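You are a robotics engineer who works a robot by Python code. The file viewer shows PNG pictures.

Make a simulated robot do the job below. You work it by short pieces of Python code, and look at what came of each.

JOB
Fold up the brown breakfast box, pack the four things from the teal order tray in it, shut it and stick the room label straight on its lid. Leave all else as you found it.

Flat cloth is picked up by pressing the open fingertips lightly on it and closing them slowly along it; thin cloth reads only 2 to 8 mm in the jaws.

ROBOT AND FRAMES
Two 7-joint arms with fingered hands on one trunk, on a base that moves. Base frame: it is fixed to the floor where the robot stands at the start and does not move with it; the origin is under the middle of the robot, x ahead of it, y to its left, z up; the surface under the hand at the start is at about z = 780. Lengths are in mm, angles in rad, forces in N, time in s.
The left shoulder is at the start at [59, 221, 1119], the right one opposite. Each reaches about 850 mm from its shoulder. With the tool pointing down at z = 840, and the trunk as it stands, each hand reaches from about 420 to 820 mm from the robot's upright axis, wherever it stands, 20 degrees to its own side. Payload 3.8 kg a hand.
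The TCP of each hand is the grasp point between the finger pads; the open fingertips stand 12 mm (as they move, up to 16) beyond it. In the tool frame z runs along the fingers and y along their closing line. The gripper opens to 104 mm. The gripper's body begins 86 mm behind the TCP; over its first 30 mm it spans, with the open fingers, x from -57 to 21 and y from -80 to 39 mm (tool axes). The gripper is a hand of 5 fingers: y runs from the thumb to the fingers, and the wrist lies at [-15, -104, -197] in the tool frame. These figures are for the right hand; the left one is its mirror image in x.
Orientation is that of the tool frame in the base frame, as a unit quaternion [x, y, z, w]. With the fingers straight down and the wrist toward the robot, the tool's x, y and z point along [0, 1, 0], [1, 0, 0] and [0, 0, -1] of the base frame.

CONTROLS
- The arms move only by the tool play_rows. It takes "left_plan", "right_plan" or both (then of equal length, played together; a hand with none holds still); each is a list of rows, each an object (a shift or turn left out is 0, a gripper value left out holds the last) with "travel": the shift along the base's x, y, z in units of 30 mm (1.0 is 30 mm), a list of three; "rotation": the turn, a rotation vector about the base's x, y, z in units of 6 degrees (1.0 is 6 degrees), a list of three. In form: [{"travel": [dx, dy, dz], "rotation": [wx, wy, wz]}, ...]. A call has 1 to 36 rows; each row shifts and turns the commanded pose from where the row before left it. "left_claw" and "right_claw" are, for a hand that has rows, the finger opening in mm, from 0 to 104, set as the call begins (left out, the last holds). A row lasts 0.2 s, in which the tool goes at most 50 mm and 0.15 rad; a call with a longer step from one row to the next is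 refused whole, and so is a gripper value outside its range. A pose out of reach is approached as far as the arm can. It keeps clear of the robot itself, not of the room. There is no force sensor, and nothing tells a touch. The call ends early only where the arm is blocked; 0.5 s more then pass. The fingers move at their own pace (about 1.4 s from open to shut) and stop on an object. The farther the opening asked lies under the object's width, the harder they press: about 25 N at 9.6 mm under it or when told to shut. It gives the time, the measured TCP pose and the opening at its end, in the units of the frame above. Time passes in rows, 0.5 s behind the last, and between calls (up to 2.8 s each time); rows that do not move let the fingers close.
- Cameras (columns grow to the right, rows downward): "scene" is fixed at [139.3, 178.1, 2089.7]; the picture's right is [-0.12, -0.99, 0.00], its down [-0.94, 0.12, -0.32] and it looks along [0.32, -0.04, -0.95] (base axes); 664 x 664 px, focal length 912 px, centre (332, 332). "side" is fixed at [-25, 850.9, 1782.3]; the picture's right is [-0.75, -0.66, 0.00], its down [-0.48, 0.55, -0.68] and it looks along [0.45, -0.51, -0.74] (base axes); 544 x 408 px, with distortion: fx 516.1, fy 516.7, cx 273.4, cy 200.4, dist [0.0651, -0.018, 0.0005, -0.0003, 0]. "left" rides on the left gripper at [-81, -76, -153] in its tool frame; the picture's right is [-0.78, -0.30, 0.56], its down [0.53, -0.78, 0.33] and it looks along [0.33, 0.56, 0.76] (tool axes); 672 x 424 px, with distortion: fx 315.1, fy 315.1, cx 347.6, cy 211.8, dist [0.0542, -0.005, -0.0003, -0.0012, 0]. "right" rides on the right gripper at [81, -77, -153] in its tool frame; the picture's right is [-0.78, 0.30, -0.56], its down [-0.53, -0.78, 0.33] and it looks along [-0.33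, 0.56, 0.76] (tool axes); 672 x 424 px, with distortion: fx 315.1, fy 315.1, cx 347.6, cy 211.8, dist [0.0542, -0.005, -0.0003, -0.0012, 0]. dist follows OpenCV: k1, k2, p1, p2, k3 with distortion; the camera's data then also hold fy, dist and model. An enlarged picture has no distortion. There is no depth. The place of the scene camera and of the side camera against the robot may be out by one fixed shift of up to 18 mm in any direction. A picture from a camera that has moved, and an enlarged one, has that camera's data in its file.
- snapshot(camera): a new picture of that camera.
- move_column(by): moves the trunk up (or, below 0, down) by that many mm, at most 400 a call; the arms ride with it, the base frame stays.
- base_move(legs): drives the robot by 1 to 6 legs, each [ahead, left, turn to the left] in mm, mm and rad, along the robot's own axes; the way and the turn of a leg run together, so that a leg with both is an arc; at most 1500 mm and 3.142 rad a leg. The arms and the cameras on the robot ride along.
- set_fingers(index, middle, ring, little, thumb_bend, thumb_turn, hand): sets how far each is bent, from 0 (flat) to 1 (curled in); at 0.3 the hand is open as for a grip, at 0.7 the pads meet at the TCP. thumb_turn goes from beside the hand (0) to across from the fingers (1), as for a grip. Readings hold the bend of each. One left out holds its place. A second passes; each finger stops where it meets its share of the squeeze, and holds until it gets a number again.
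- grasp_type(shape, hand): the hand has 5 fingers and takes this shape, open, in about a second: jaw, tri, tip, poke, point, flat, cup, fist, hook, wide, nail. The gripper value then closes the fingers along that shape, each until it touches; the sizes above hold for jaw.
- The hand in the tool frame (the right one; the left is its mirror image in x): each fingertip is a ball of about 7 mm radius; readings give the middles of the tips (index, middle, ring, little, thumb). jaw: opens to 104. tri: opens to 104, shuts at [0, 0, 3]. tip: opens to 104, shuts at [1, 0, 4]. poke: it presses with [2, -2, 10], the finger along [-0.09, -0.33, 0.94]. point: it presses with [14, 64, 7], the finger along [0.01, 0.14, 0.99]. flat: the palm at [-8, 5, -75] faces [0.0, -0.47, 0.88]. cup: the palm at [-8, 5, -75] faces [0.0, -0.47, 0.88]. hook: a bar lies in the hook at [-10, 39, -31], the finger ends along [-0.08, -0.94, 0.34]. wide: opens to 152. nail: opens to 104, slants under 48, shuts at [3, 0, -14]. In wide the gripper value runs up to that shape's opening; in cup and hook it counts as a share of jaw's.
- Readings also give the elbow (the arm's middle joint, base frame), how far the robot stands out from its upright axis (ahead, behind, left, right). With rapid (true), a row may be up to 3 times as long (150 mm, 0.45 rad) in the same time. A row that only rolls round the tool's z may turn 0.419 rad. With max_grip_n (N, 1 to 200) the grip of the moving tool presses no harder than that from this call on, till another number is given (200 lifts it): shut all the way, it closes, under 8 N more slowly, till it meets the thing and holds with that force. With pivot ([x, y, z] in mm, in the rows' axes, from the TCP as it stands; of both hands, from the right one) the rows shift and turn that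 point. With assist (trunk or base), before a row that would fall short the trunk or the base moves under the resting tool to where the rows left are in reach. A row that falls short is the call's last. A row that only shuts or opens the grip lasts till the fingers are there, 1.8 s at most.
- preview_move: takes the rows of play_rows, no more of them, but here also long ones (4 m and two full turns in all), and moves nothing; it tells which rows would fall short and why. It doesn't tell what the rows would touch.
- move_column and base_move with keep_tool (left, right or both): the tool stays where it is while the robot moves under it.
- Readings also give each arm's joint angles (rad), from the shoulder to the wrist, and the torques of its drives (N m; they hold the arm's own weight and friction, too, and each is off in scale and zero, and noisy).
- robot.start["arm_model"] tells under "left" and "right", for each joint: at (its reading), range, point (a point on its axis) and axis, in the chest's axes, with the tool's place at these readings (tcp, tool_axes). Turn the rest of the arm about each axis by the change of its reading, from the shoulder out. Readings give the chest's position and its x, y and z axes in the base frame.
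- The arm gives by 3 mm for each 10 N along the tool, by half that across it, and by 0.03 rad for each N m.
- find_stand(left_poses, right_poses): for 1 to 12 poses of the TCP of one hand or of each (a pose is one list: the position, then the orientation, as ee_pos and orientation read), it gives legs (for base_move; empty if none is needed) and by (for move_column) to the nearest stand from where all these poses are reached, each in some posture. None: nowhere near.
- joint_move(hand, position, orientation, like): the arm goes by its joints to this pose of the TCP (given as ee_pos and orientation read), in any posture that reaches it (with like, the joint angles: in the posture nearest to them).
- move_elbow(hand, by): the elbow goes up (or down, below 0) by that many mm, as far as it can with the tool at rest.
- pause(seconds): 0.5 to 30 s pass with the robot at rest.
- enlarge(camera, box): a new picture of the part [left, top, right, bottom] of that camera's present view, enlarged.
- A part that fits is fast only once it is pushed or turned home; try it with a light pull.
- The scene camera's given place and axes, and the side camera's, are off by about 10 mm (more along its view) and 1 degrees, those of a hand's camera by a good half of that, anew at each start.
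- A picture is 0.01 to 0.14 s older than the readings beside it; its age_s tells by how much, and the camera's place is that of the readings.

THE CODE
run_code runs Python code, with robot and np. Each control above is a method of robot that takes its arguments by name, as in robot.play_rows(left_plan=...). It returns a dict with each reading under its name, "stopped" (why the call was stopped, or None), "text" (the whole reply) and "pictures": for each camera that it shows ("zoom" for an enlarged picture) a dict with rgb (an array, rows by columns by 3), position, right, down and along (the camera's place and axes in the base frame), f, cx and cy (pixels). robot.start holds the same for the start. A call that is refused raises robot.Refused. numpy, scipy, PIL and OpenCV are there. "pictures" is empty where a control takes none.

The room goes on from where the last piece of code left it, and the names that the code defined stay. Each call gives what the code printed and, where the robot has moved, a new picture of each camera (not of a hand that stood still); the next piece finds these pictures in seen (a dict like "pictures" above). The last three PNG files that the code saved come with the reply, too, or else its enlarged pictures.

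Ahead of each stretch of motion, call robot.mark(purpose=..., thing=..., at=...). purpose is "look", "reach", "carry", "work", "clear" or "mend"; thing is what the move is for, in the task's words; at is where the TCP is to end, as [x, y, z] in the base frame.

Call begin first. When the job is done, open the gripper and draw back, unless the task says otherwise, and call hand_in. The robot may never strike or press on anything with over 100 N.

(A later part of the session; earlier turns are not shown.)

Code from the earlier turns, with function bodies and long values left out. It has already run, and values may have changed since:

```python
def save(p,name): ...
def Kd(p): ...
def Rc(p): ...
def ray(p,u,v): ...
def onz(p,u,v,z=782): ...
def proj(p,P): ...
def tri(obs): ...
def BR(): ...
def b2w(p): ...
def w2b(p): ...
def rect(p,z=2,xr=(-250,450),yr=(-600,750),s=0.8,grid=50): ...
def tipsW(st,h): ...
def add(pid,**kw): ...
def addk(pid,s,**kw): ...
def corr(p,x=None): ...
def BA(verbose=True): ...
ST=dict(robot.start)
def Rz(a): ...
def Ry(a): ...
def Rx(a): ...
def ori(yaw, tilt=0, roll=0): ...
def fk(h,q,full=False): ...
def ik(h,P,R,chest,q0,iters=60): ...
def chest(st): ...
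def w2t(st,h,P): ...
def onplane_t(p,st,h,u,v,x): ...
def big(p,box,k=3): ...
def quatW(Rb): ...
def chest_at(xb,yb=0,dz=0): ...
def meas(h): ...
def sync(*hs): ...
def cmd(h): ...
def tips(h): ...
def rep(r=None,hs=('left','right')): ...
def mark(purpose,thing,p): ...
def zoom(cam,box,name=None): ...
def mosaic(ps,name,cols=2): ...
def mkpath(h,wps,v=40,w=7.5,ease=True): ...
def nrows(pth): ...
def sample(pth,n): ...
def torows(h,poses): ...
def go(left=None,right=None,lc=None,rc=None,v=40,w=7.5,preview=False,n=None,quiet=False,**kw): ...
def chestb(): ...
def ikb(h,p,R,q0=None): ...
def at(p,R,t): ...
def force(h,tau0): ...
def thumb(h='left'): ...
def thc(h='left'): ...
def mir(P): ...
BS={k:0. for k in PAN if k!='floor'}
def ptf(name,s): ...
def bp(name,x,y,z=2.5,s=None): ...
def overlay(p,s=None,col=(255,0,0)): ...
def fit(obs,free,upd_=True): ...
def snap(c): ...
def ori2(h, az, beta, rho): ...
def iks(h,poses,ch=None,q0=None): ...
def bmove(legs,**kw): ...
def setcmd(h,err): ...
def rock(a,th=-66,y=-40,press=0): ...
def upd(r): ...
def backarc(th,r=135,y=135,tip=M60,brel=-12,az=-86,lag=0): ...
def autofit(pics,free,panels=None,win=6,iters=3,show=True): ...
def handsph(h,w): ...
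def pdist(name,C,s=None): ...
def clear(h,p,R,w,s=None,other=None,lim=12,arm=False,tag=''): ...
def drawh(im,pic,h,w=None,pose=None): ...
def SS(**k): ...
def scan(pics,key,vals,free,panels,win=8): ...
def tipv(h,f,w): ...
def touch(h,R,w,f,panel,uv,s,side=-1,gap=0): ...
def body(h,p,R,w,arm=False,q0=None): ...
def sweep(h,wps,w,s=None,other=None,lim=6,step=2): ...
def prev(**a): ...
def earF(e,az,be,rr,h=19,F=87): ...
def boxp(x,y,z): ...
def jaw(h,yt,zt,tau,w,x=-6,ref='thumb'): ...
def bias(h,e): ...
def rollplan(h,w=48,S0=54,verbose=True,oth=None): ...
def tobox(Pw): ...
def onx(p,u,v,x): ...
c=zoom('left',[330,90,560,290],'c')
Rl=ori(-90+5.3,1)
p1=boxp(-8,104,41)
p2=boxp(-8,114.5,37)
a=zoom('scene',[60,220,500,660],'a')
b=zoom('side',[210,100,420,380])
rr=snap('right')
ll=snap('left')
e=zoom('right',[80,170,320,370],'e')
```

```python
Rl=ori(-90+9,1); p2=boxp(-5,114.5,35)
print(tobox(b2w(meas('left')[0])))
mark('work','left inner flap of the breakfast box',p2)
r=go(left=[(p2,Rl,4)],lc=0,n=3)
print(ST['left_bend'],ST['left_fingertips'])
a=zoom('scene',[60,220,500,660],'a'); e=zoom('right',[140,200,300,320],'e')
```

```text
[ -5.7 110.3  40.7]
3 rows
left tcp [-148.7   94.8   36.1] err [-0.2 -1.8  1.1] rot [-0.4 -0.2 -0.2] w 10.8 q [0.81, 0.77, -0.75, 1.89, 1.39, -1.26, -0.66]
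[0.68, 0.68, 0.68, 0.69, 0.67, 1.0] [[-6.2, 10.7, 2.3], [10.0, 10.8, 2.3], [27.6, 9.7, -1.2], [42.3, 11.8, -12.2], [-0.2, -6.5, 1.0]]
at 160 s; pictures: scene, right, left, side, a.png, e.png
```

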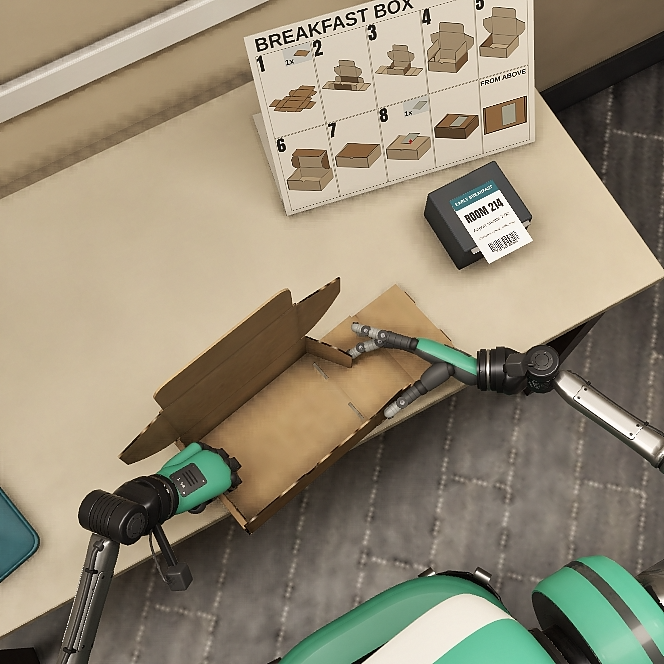

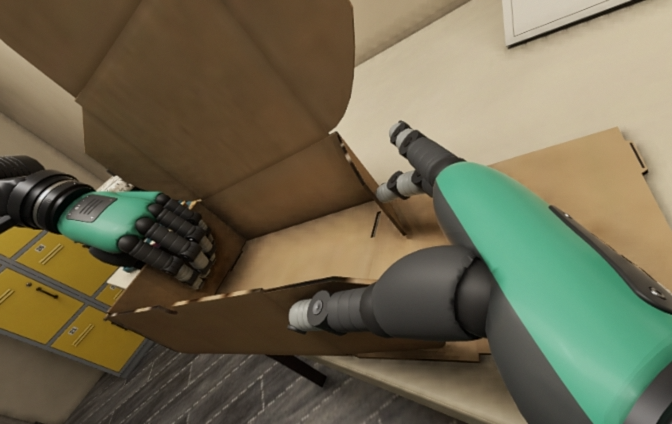

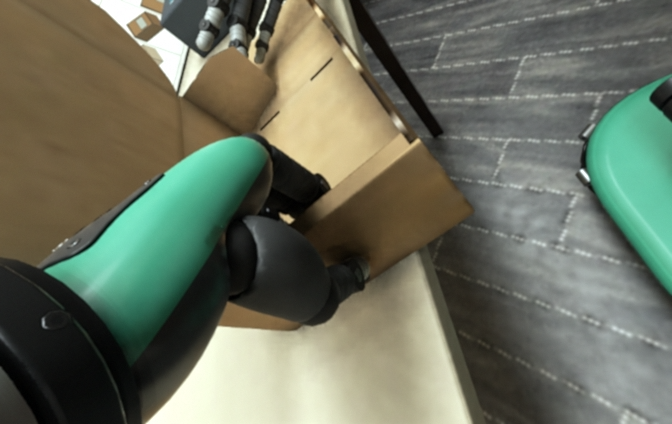

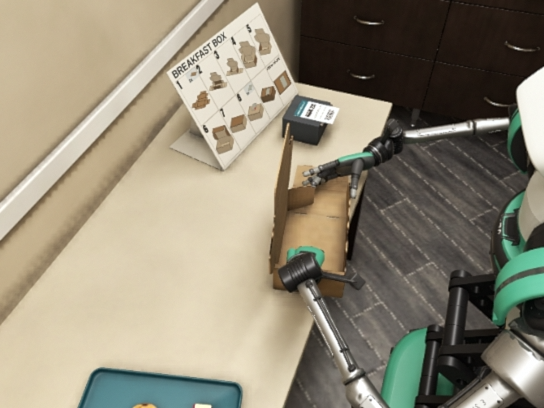

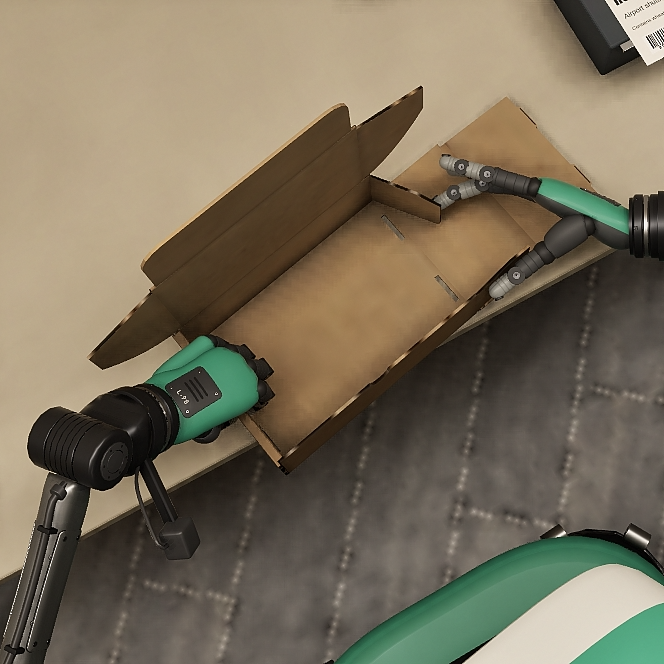

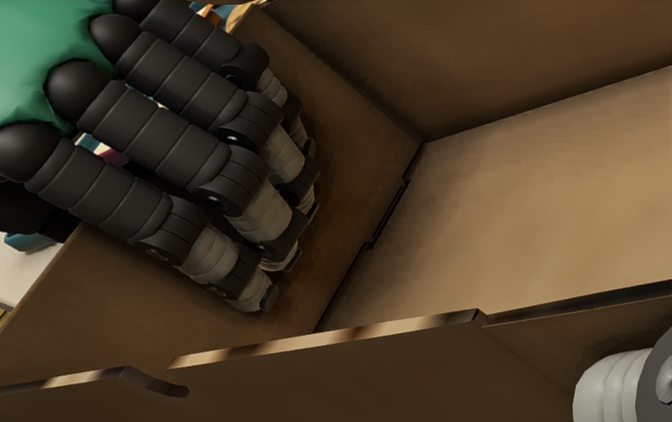

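```python
b=zoom('side',[210,100,420,380]); rr=snap('right'); ll=snap('left')
BS.update(x=-119,y=-15,yaw=12.5,F=92,B=91,spL=90,IL=90)
scan([a,b,rr],'yaw',[11,12.5,14],['x','y','yaw','F','B','lid'],['F','tuck','wR','wL','IR'],8)
autofit([a,b,rr],['x','y','yaw','F','B','lid'],['F','tuck','wR','wL','IR'],4)
scan([a,b,rr],'eBR',[50,60,70],['eBR'],['eBR'],5);scan([a,b,rr],'eFR',[0,10,20,30],['eFR'],['eFR'],5)
print(tobox(b2w(tips('right')))); print(tobox(b2w(tips('left')))); print(ST['right_bend'],ST['right_fingertips'])
print(tobox(b2w(meas('right')[0])),tobox(b2w(meas('left')[0])))
rep()
mosaic([overlay(a),overlay(rr)],'o')
```

```text
{'x': -118.9, 'y': -17.6, 'yaw': 11.9, 'F': 92.8, 'B': 91.5, 'lid': -2.6} n [62, 52, 24] med 1.07
{'x': -119.4, 'y': -17.9, 'yaw': 12.1, 'F': 92.3, 'B': 91.2, 'lid': -2.5} n [54, 52, 13] med 0.67
{'eBR': 64.8} n [5, 3, 6] med 0.61
{'eFR': 0.4} n [2, 8, 3] med 0.96
[[  40.  -179.6   79. ]
 [  19.  -154.3   48.9]
 [  39.8 -189.3   36.3]
 [  17.3 -204.6   18.4]
 [ -82.2 -135.8   67.4]]
[[-11.9 105.9  34.1]
 [  4.3 104.9  34.1]
 [ 21.9 105.1  37.6]
 [ 36.5 102.5  48.7]
 [ -5.  122.8  34.9]]
[0.0, 0.2, 0.0, 0.01, 0.32, 0.97] [[12.2, 99.1, -27.2], [-9.3, 74.7, 3.2], [-31.5, 98.0, -24.7], [-52.6, 76.2, -36.6], [15.1, -26.9, 6.0]]
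[ -55.8 -148.1   55.7] [ -5.1 116.3  36.1]
left tcp [-148.7   94.8   36.1] err [-0.2 -1.8  1.1] rot [-0.4 -0.2 -0.2] w 10.8 q [0.81, 0.77, -0.75, 1.89, 1.39, -1.26, -0.66]
right tcp [-143.  -174.4   55.7] err [0.4 0.8 2.4] rot [-0.1  0.1 -0.1] w 115.4 q [0.06, 1.01, -0.26, 1.78, 2.45, -0.66, -0.3]
at 160 s; pictures: o.png
```

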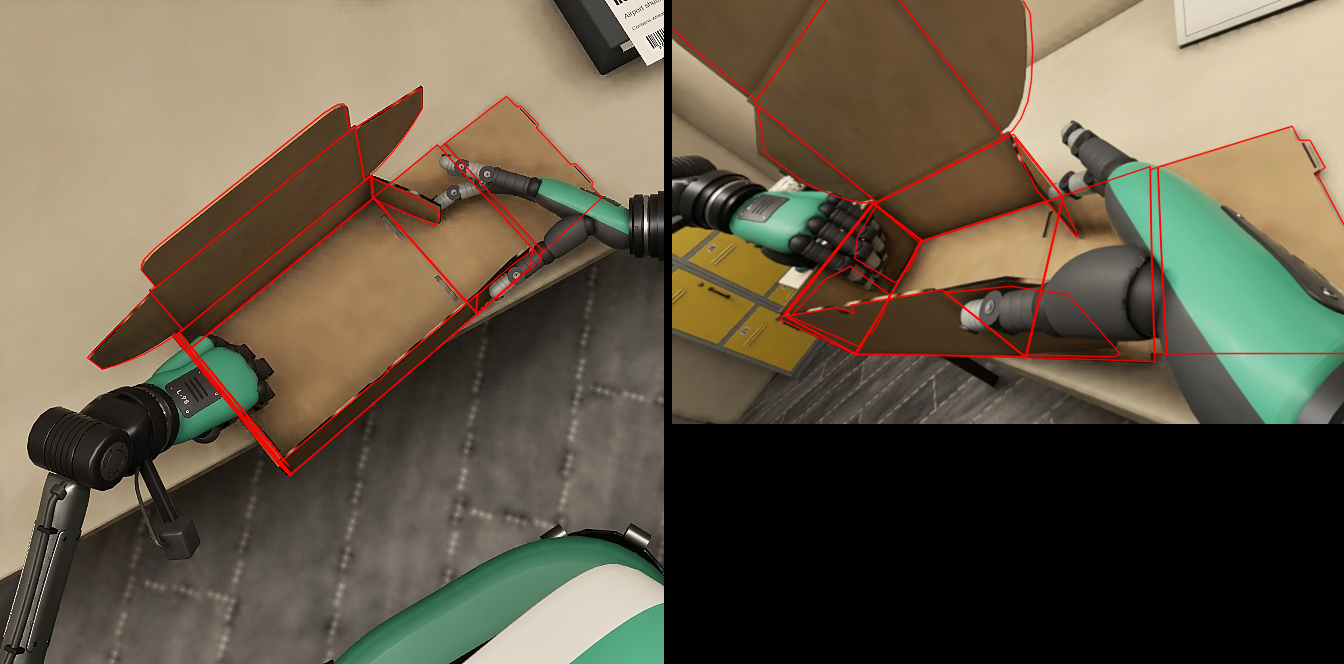

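```python
def boxpose(x,y,yaw): return SS(x=x,y=y,yaw=yaw)
def bxp(s,x,y,z): return np.array([s['x'],s['y'],0])+Rz(s['yaw'])@np.array([x,y,z],float)
sB=boxpose(-132,-21,-2)
pl,Rl=cmd('left'); plb=tobox(b2w(pl)); print(plb)
pL=bxp(sB,*plb); RL=ori(-90-3.5,1)
RR=ori2('right',-2+92,16,89); pR=bxp(sB,-15,-160,50)
print(pL,pR); iks('left',[(pL,RL)]); iks('right',[(pR,RR),(bxp(sB,0,-88,50),RR)])
mark('work','breakfast box and its right ears',pL)
r=go(left=[(pL,RL)],right=[(pR,RR)],n=7)
a=zoom('scene',[60,220,500,660],'a'); b=zoom('side',[210,100,420,380]); rr=snap('right')
BS.update(x=-132,y=-21,yaw=-2)
scan([a,b,rr],'yaw',[-4,-2,0,2],['x','y','yaw','F','B','lid'],['F','tuck','wR','wL','IR'],8)
scan([a,b,rr],'eBR',[30,40,50],['eBR'],['eBR'],5);scan([a,b,rr],'eFR',[30,40,50],['eFR'],['eFR'],5)
print(tobox(b2w(tips('right'))))
mosaic([overlay(a),overlay(rr)],'o')
```

```text
[ -4.6 118.   35. ]
[-132.4   97.1   35. ] [-152.6 -180.4   50. ]
[-132.4   97.1   35. ] [1.05, 0.77, -1.0, 1.71, 1.62, -1.26, -0.93] 0.0 0.0 elbow [-366.5  410.3  208.8] wrist [-110.9  204.   230.4]
[-152.6 -180.4   50. ] [-0.1, 0.43, 0.21, 1.89, 1.71, -0.99, 0.09] 0.0 0.0 elbow [-584.9 -348.7   79.8] wrist [-256.7 -374.7   88.2]
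[-135.1 -108.9   50. ] [-0.02, 0.39, 0.02, 1.92, 1.55, -0.85, 0.2] 0.0 0.0 elbow [-566.7 -332.3   70.2] wrist [-239.2 -303.2   88.2]
7 rows
left tcp [-133.3   97.3   37.5] err [-0.9  0.2  2.5] rot [-0.1  0.1  0. ] w 9.8 q [0.9, 0.69, -0.78, 1.72, 1.5, -1.39, -0.92]
right tcp [-152.3 -179.1   49.9] err [ 0.3  1.3 -0.1] rot [-0.   0.2 -0. ] w 82.0 q [-0.13, 1.0, -0.12, 1.89, 2.39, -0.54, -0.24]
{'x': -133.0, 'y': -17.2, 'yaw': -3.2, 'F': 90.6, 'B': 86.6, 'lid': 1.4} n [9, 8, 14] med 0.35
{'eBR': 32.1} n [2, 1, 1] med 0.62
{'eFR': 44.9} n [1, 0, 2] med 0.12
[[  89.6 -179.6   70.4]
 [  61.7 -157.7   42.4]
 [  88.6 -188.6   26.9]
 [  68.5 -208.4   10.7]
 [  -2.  -159.    94.9]]
at 162 s; pictures: scene, right, left, side, a.png, o.png
```

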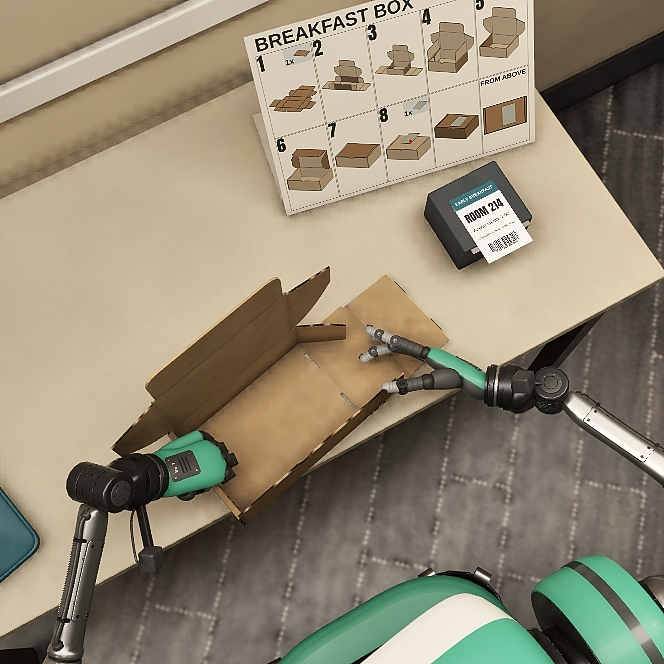

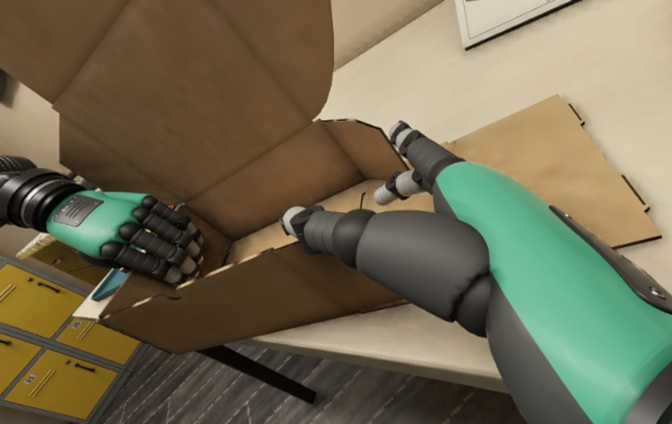

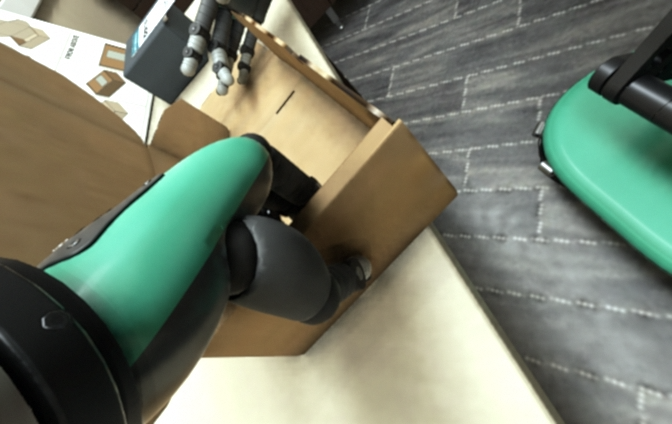

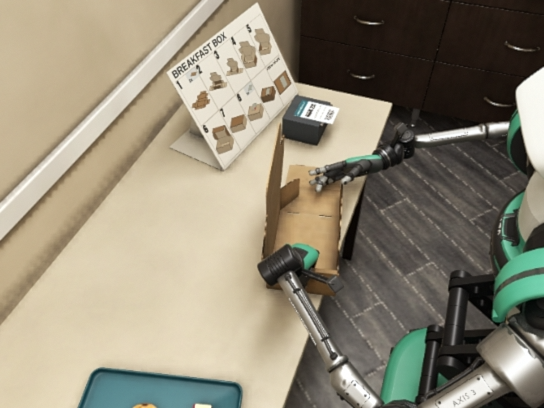

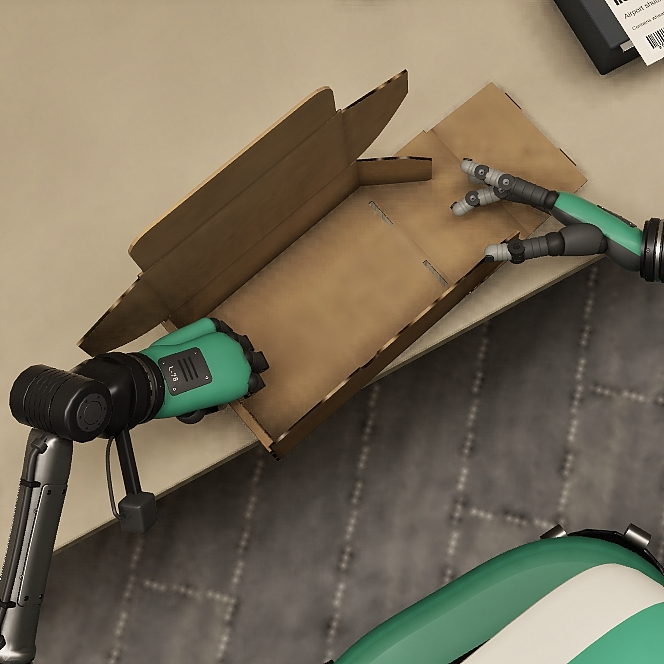

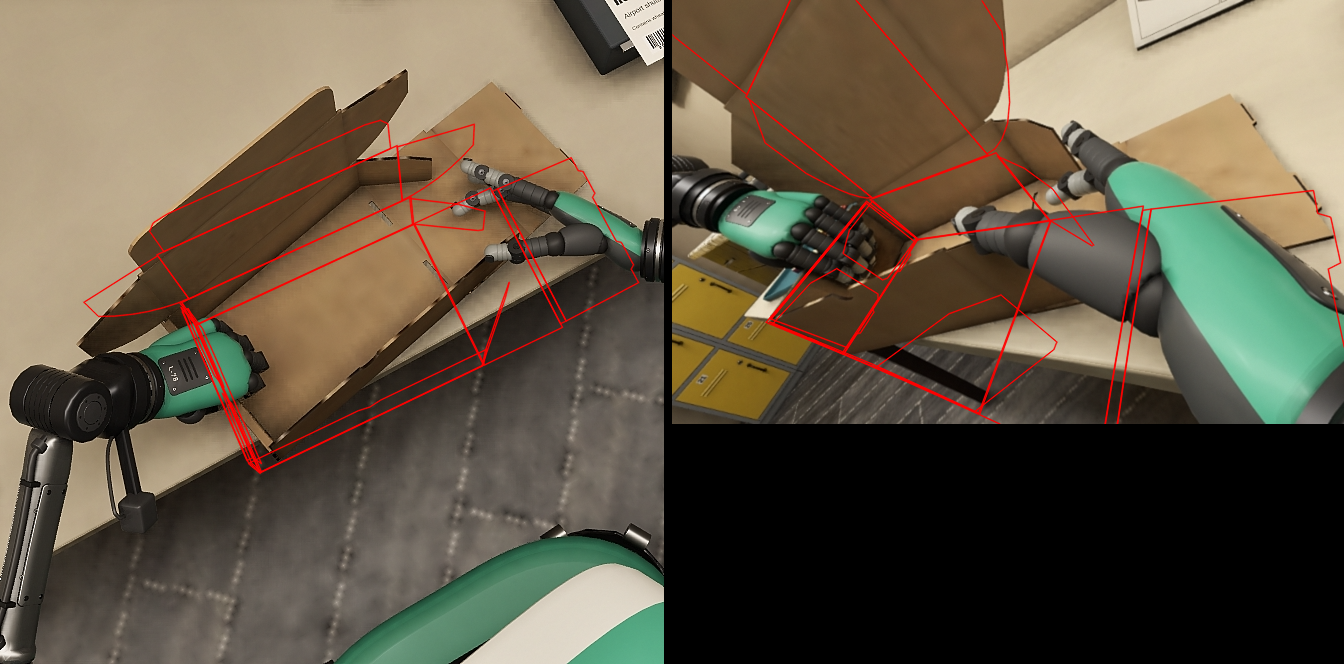

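```python
print(ST['right_bend'],ST['right_fingertips']); print(ST['left_bend'],ST['left_fingertips'])
BS.update(x=-105,y=-15,yaw=14,F=91,B=91,lid=-2.5,eFR=5,eBR=40)
ll=snap('left')
scan([a,b,rr],'yaw',[12,14,16],['x','y','yaw','F','B','lid'],['F','tuck','wR','wL','IR'],10)
autofit([a,b,rr],['x','y','yaw','F','B','lid'],['F','tuck','wR','wL','IR'],4)
scan([a,b,rr],'eBR',[30,40,50],['eBR'],['eBR'],5);scan([a,b,rr],'eFR',[0,10,20],['eFR'],['eFR'],5)
print(tobox(b2w(tips('right'))));print(tobox(b2w(tips('left'))))
c=zoom('scene',[140,400,290,550],'c'); d=zoom('scene',[320,310,470,460],'d')
mosaic([overlay(a),overlay(rr),overlay(b),overlay(ll)],'o')
```

```text
[0.0, 0.22, 0.0, 0.0, 0.75, 0.41] [[12.2, 99.1, -27.2], [-7.9, 72.2, 3.0], [-32.0, 97.0, -23.8], [-52.5, 75.6, -37.2], [44.0, 9.2, -9.4]]
[0.67, 0.7, 0.71, 0.69, 0.67, 1.0] [[-0.8, 12.4, 3.1], [10.6, 9.0, 1.7], [27.4, 6.8, -2.3], [42.3, 11.8, -12.2], [-0.2, -6.5, 1.0]]
{'x': -101.7, 'y': -14.8, 'yaw': 12.8, 'F': 91.9, 'B': 91.4, 'lid': -2.3} n [64, 51, 18] med 0.78
{'x': -101.7, 'y': -14.9, 'yaw': 12.9, 'F': 91.9, 'B': 91.4, 'lid': -2.3} n [58, 50, 19] med 0.74
{'eBR': 37.8} n [4, 7, 3] med 1.02
{'eFR': -1.2} n [2, 6, 0] med 0.24
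[[   5.6 -192.6   70.4]
 [ -15.2 -163.9   42.4]
 [   2.1 -201.    26.9]
 [ -22.6 -214.5   10.7]
 [ -76.8 -147.7   94.9]]
[[-10.1 104.7  34.7]
 [  1.8 104.8  36. ]
 [ 18.6 102.2  39.9]
 [ 31.5  93.4  49.9]
 [ -4.2 122.7  36.4]]
at 162 s; pictures: c.png, d.png, o.png
```

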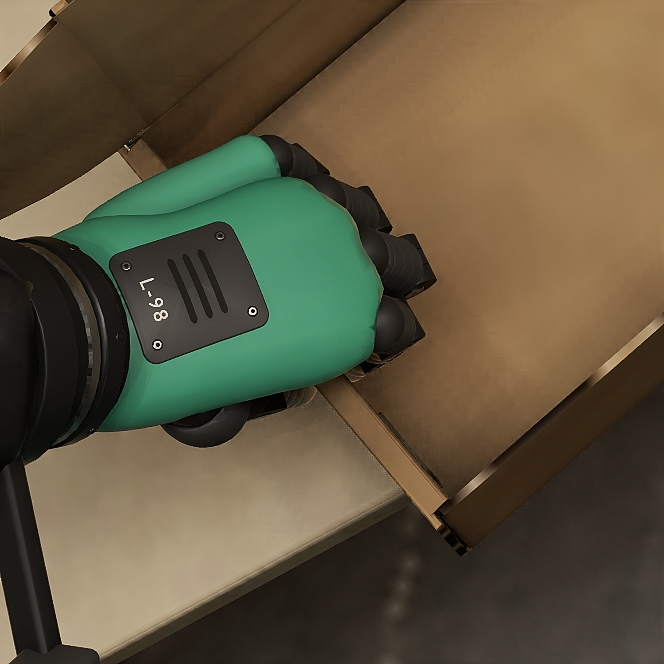

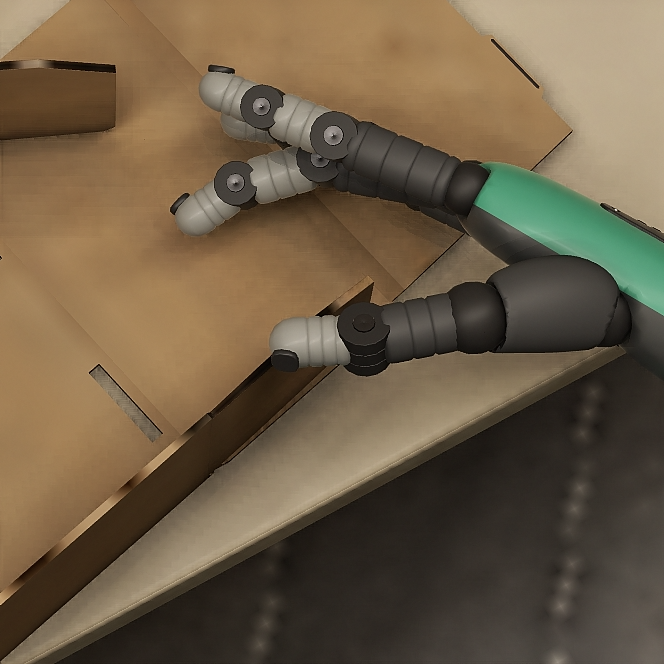

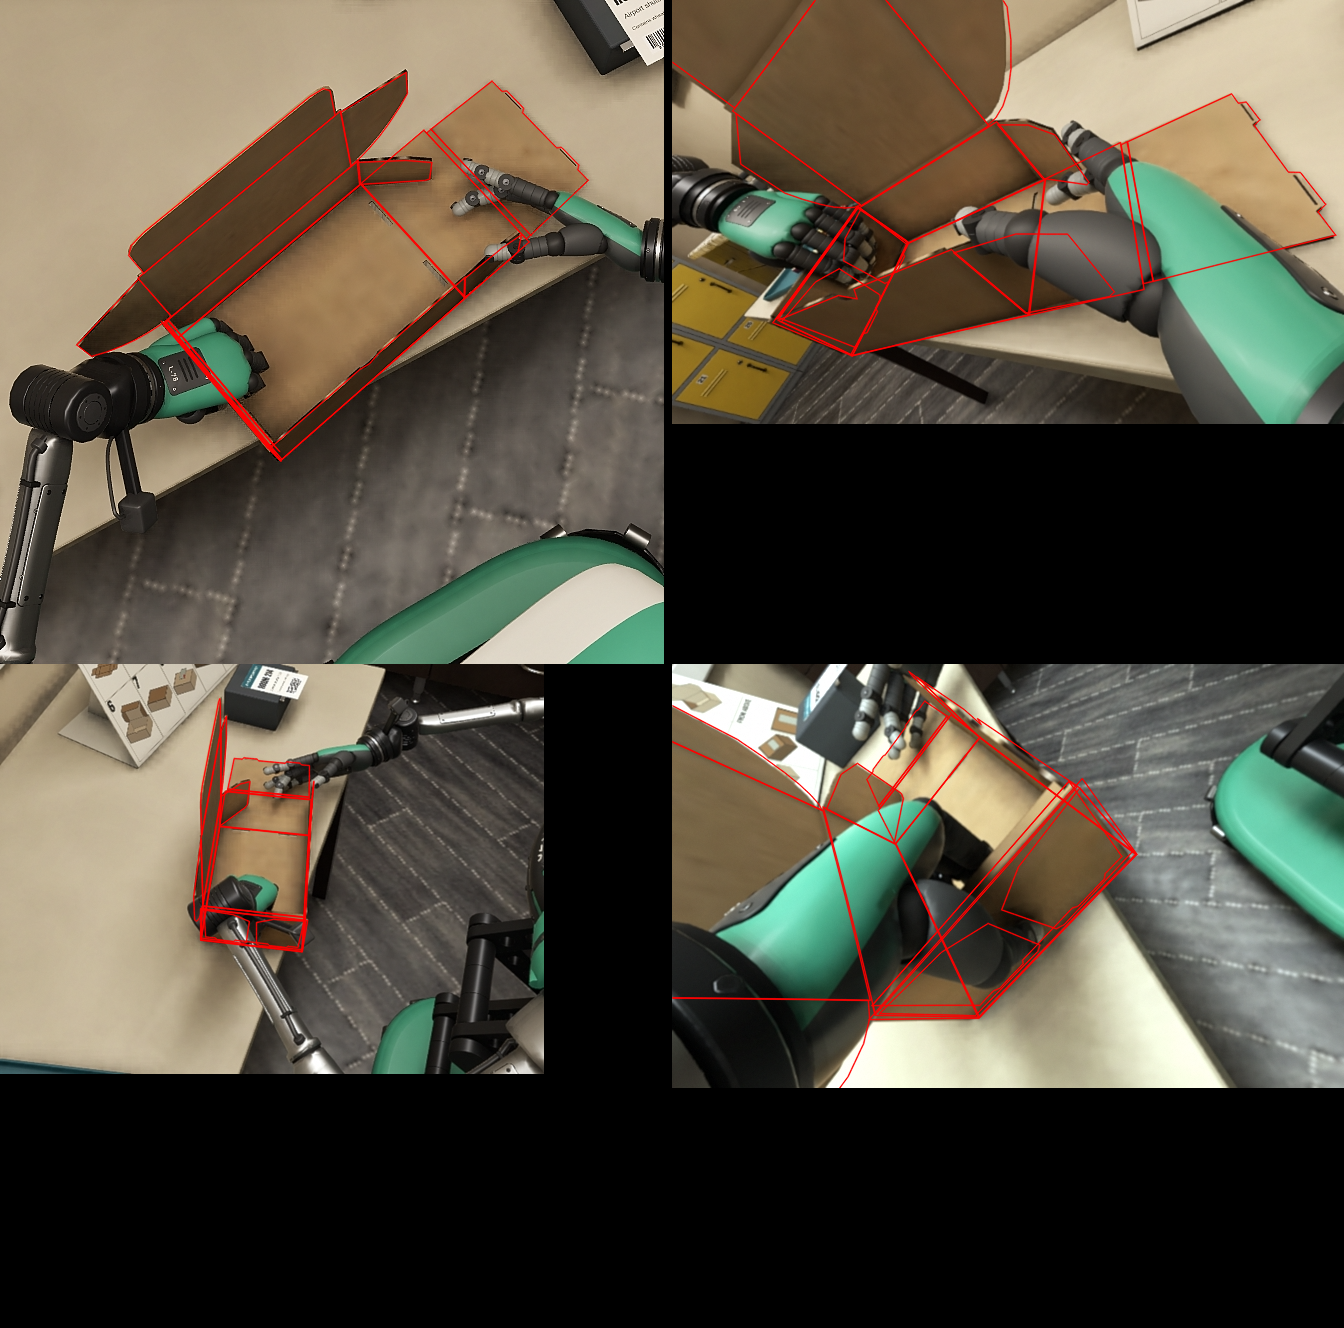

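```python
mark('mend','right ears of the breakfast box',meas('right')[0])
r=upd(robot.grasp_type(shape='wide',hand='right')); print(r['right_bend'],r['right_fingertips'],r['right_gripper_width'])
print(tobox(b2w(tips('right'))))
a=zoom('scene',[60,220,500,660],'a'); b=zoom('side',[210,100,420,380]); rr=snap('right')
autofit([a,b,rr],['x','y','yaw','F','B','lid','eBR','eFR'],['F','tuck','wR','wL','IR','eBR','eFR'],6)
RA=lambda az: Rz(BS['yaw'])@ori2('right',az,16,89)
W=[(boxp(-70,-195,52),RA(83)),(boxp(-25,-193,52),RA(88)),(boxp(-20,-163,52),RA(88))]
iks('right',W)
```

```text
[0.14, 0.16, 0.11, 0.0, 0.0, 1.0] [[6.4, 83.0, -15.0], [-11.4, 81.7, -12.4], [-27.7, 85.9, -17.5], [-45.5, 76.0, -36.3], [2.2, -81.5, -11.6]] 149.4
[[  -7.9 -179.2   61.5]
 [  -9.4 -181.3   43.7]
 [  -7.2 -191.5   29.5]
 [ -21.7 -211.9   17.5]
 [-167.9 -141.2   54.2]]
{'x': -101.3, 'y': -15.4, 'yaw': 12.5, 'F': 92.1, 'B': 91.1, 'lid': -1.9, 'eBR': 39.0, 'eFR': -1.5} n [69, 68, 24] med 0.76
[-127.3 -221.    52. ] [0.1, 0.47, 0.23, 1.66, 1.78, -1.2, 0.02] 0.0 0.0 elbow [-534.8 -359.4   81.3] wrist [-212.2 -424.4   90.2]
[ -83.8 -209.3   52. ] [0.33, 0.47, 0.12, 1.43, 1.76, -1.28, -0.03] 0.0 0.0 elbow [-473.5 -354.5   88.6] wrist [-150.6 -419.3   90.2]
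[ -85.4 -178.9   52. ] [0.31, 0.44, 0.08, 1.5, 1.73, -1.22, 0.01] 0.0 0.0 elbow [-478.6 -345.4   82.6] wrist [-152.2 -389.    90.2]
at 163 s; pictures: scene, right, side, a.png
```

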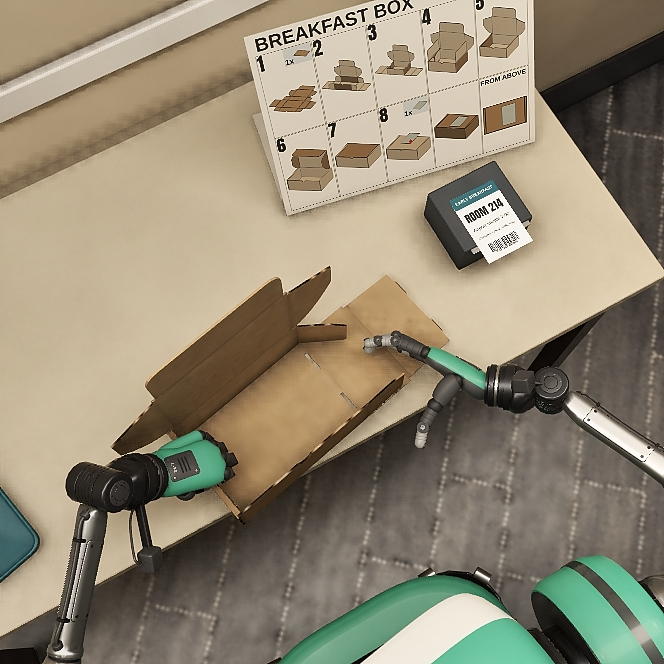

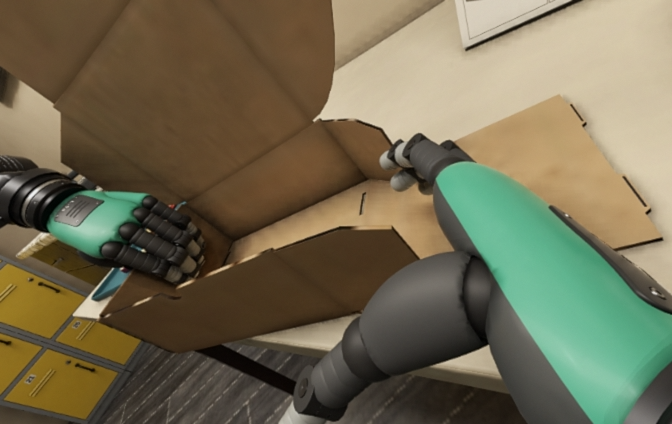

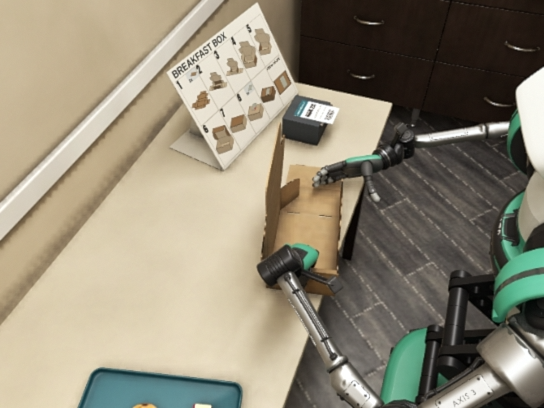

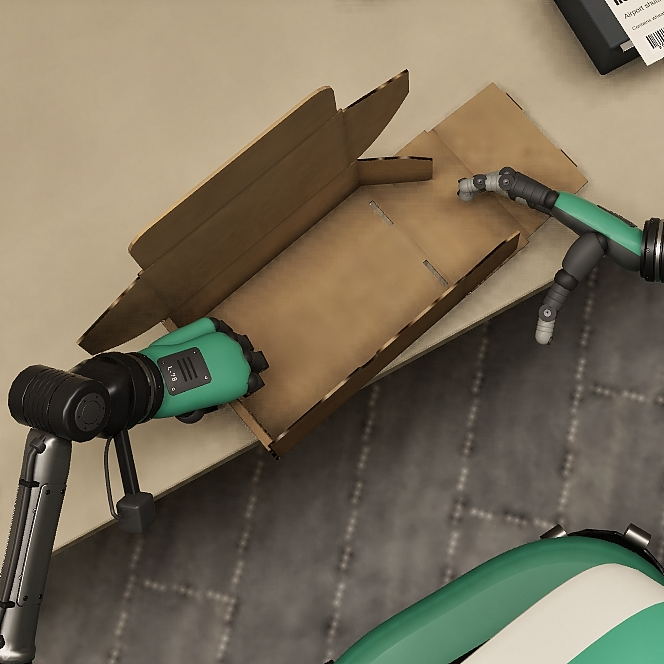

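```python
W=[(boxp(-62,-177,52),RA(82),22),(boxp(-28,-176,52),RA(88),22),(boxp(-21,-162,52),RA(89),12)]
mark('reach','right ears of the breakfast box',W[-1][0])
pl,Rl=cmd('left')
r=go(right=W,left=[(pl+[0,0,1.5],None)],lc=7)
a=zoom('scene',[60,220,500,660],'a'); b=zoom('side',[210,100,420,380]); rr=snap('right')
scan([a,b,rr],'yaw',[6,9,12],['x','y','yaw','F','B','lid'],['F','tuck','wR','wL','IR'],10)
autofit([a,b,rr],['x','y','yaw','F','B','lid','eBR','eFR'],['F','tuck','wR','wL','IR','eBR','eFR'],6)
print(tobox(b2w(tips('right'))));print(tobox(b2w(tips('left'))))
```

```text
6 rows
left tcp [-134.2   98.1   37.9] err [-1.8  1.   1.4] rot [-0.  0.  0.] w 12.5 q [0.9, 0.69, -0.78, 1.72, 1.5, -1.39, -0.92]
right tcp [ -86.1 -178.7   51.8] err [ 0.4 -0.6 -0.2] rot [ 0.1 -0.   0.4] w 151.8 q [0.4, 0.85, -0.39, 1.48, 2.28, -0.92, -0.18]
{'x': -101.3, 'y': -16.8, 'yaw': 7.7, 'F': 87.2, 'B': 92.7, 'lid': -1.2} n [33, 38, 10] med 0.97
{'x': -101.5, 'y': -16.4, 'yaw': 7.6, 'F': 86.7, 'B': 92.7, 'lid': -1.2, 'eBR': 40.7, 'eFR': 0.7} n [32, 47, 8] med 0.78
[[  77.2 -168.2   62.6]
 [  78.4 -171.2   46. ]
 [  80.2 -180.3   32.1]
 [  75.4 -205.4   19.9]
 [ -88.4 -185.2   53.7]]
[[-25.7 108.   35.3]
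 [ -8.5 106.9  37.8]
 [  7.1 104.8  38.7]
 [ 21.9  98.4  50.3]
 [-14.6 125.9  37.1]]
at 165 s; pictures: scene, right, side, a.png
```

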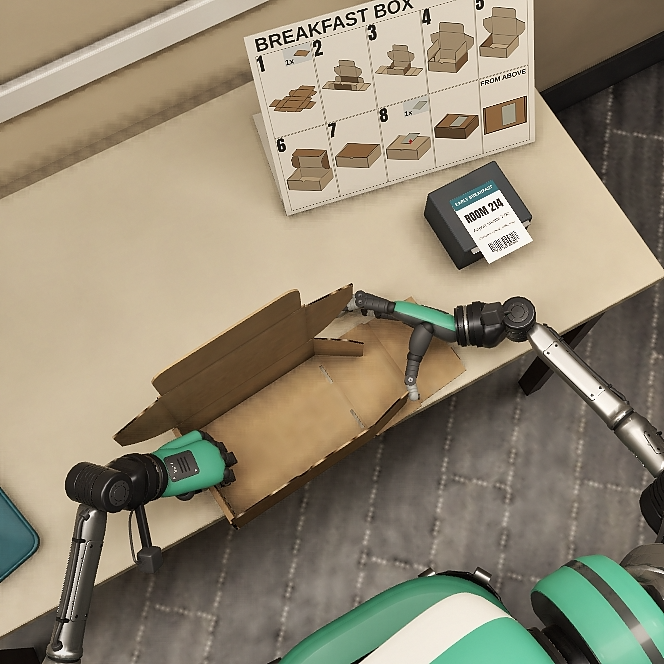

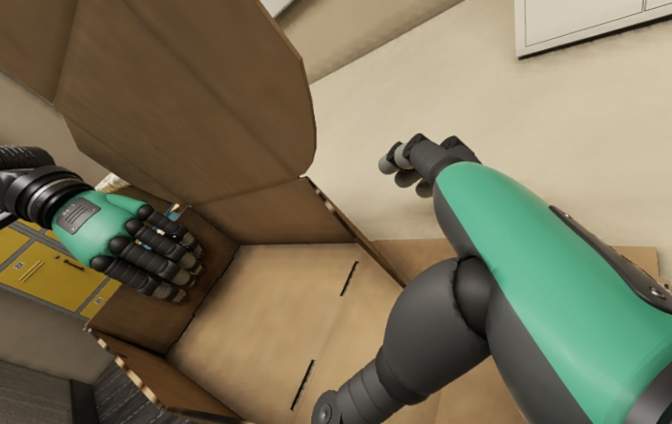

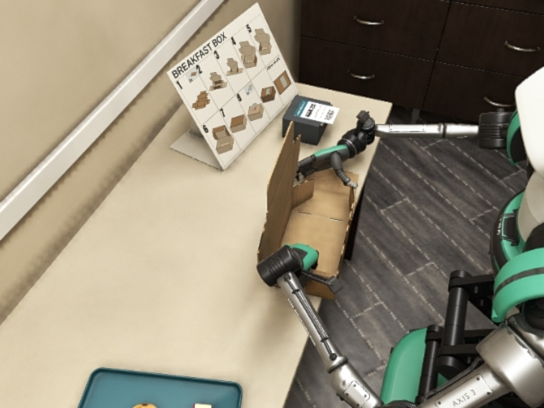

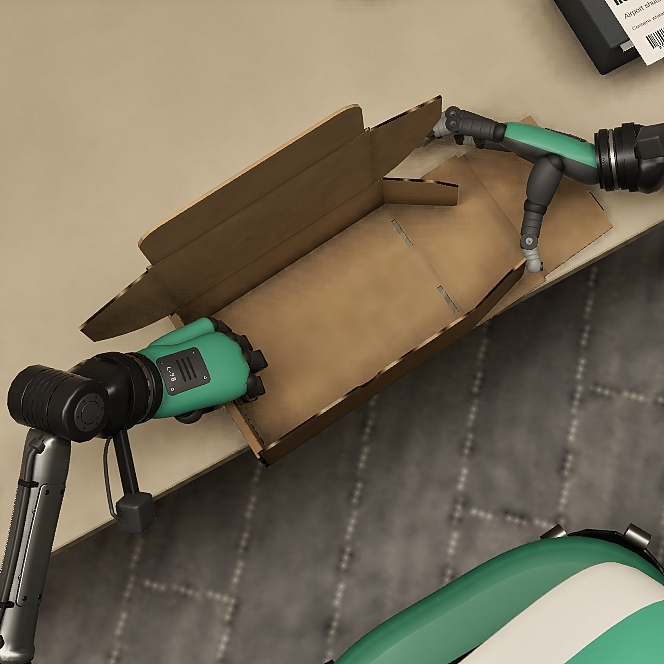

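```python
BS.update(F=91.5,B=91.2,lid=-2.3,eFR=15,x=-112,y=-18,yaw=5)
scan([a,b,rr],'yaw',[3,4,5,6],['x','y','yaw'],['F','tuck','wR','wL','IR'],10)
autofit([a,b,rr],['x','y','yaw','F','B','lid','eBR','eFR'],['F','tuck','wR','wL','IR','eBR','eFR'],5)
print(tobox(b2w(tips('right'))));print(tobox(b2w(tips('left'))),tobox(b2w(meas('right')[0])))
d=zoom('scene',[350,330,460,440],'d'); e=zoom('side',[310,150,390,210],'e')
mosaic([overlay(a),overlay(rr)],'o')
```

```text
{'x': -115.7, 'y': -16.2, 'yaw': 5.3} n [59, 45, 21] med 0.8
{'x': -116.1, 'y': -17.3, 'yaw': 5.4, 'F': 91.9, 'B': 91.1, 'lid': -2.6, 'eBR': 39.5, 'eFR': 13.5} n [70, 57, 22] med 0.7
[[  98.1 -165.7   62.6]
 [  99.4 -168.6   46. ]
 [ 101.6 -177.7   32.1]
 [  97.7 -202.9   19.9]
 [ -66.7 -188.8   53.7]]
[[-15.1 106.5  35.3]
 [  2.1 106.1  37.8]
 [ 17.8 104.6  38.7]
 [ 32.9  98.7  50.3]
 [ -4.7 124.8  37.1]] [  14.6 -163.5   51.8]
at 165 s; pictures: d.png, e.png, o.png
```

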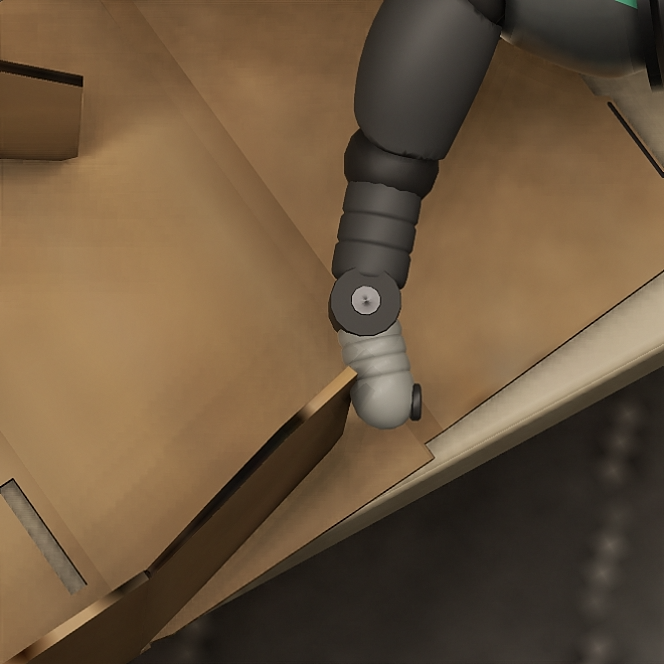

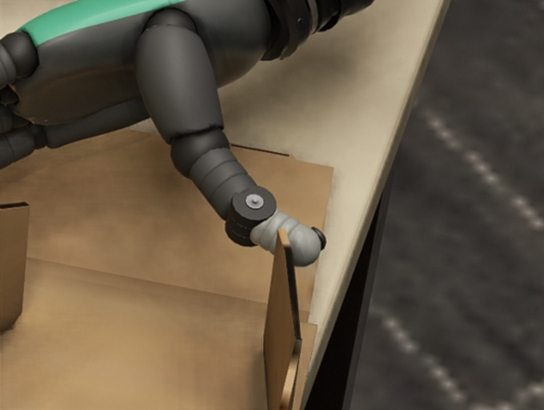

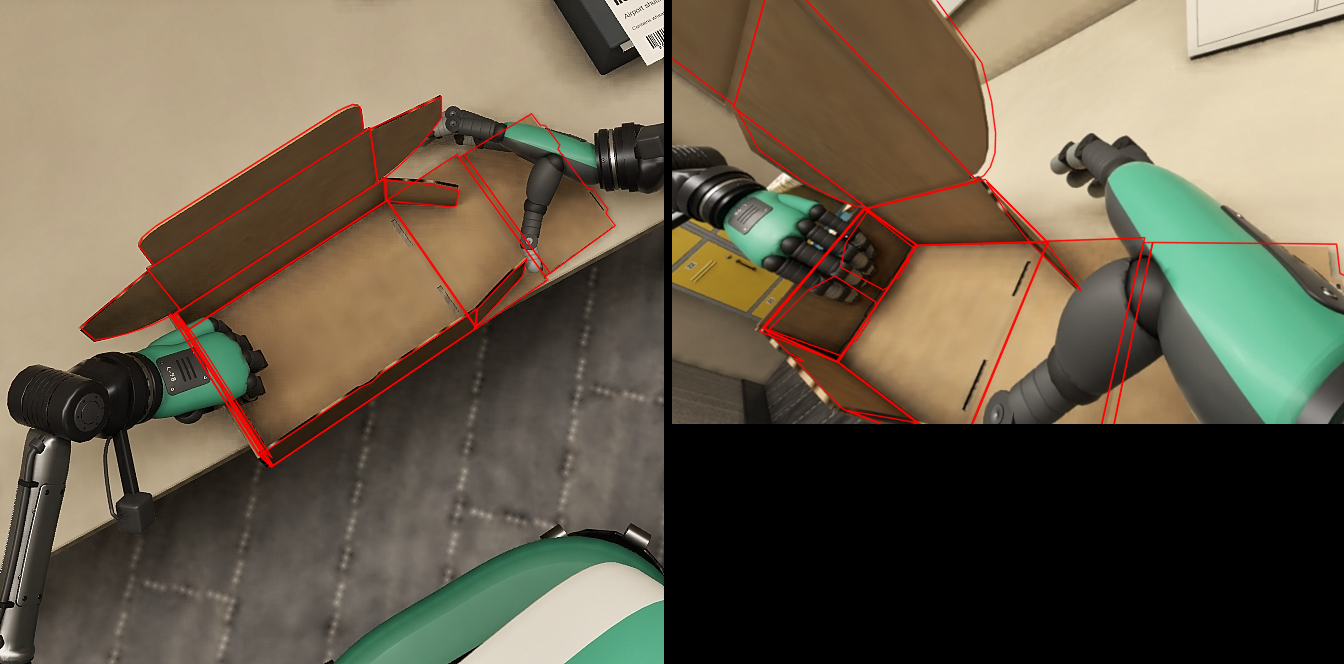

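```python
R1=ori2('right',90,16,89)
mark('work','right ears of the breakfast box',[-139,-176,52])
r=go(right=[([-139,-176,52],R1,14)])
a=zoom('scene',[60,220,500,660],'a'); b=zoom('side',[210,100,420,380]); rr=snap('right')
BS.update(x=-127,y=-17.5,yaw=1,eFR=5)
scan([a,b,rr],'yaw',[-2,0,2,4],['x','y','yaw'],['F','tuck','wR','wL','IR'],10)
autofit([a,b,rr],['x','y','yaw','F','B','lid','eBR','eFR'],['F','tuck','wR','wL','IR','eBR','eFR'],5)
print(tobox(b2w(tips('right'))));print(tobox(b2w(tips('left'))),tobox(b2w(meas('right')[0])))
mosaic([overlay(a),overlay(rr)],'o')
```

```text
5 rows
right tcp [-139.1 -176.4   52.2] err [-0.1 -0.4  0.2] rot [-0.1  0.2  0.3] w 151.8 q [-0.04, 0.99, -0.18, 1.86, 2.37, -0.55, -0.2]
{'x': -130.9, 'y': -17.8, 'yaw': -1.9} n [17, 25, 22] med 1.63
{'x': -126.7, 'y': -15.8, 'yaw': -2.2, 'F': 88.7, 'B': 90.4, 'lid': 0.2, 'eBR': 43.7, 'eFR': -0.4} n [10, 33, 25] med 0.87
[[  77.  -168.9   62.7]
 [  78.1 -171.9   46.1]
 [  79.5 -181.2   32.3]
 [  73.9 -206.1   20.1]
 [ -89.9 -179.4   55. ]]
[[-17.2 105.5  36.2]
 [ -0.  102.7  35.9]
 [ 17.1 101.8  37.5]
 [ 31.5 100.6  50.4]
 [ -7.  125.5  35.2]] [  -6.2 -160.9   52.2]
at 166 s; pictures: scene, right, side, a.png, o.png
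```

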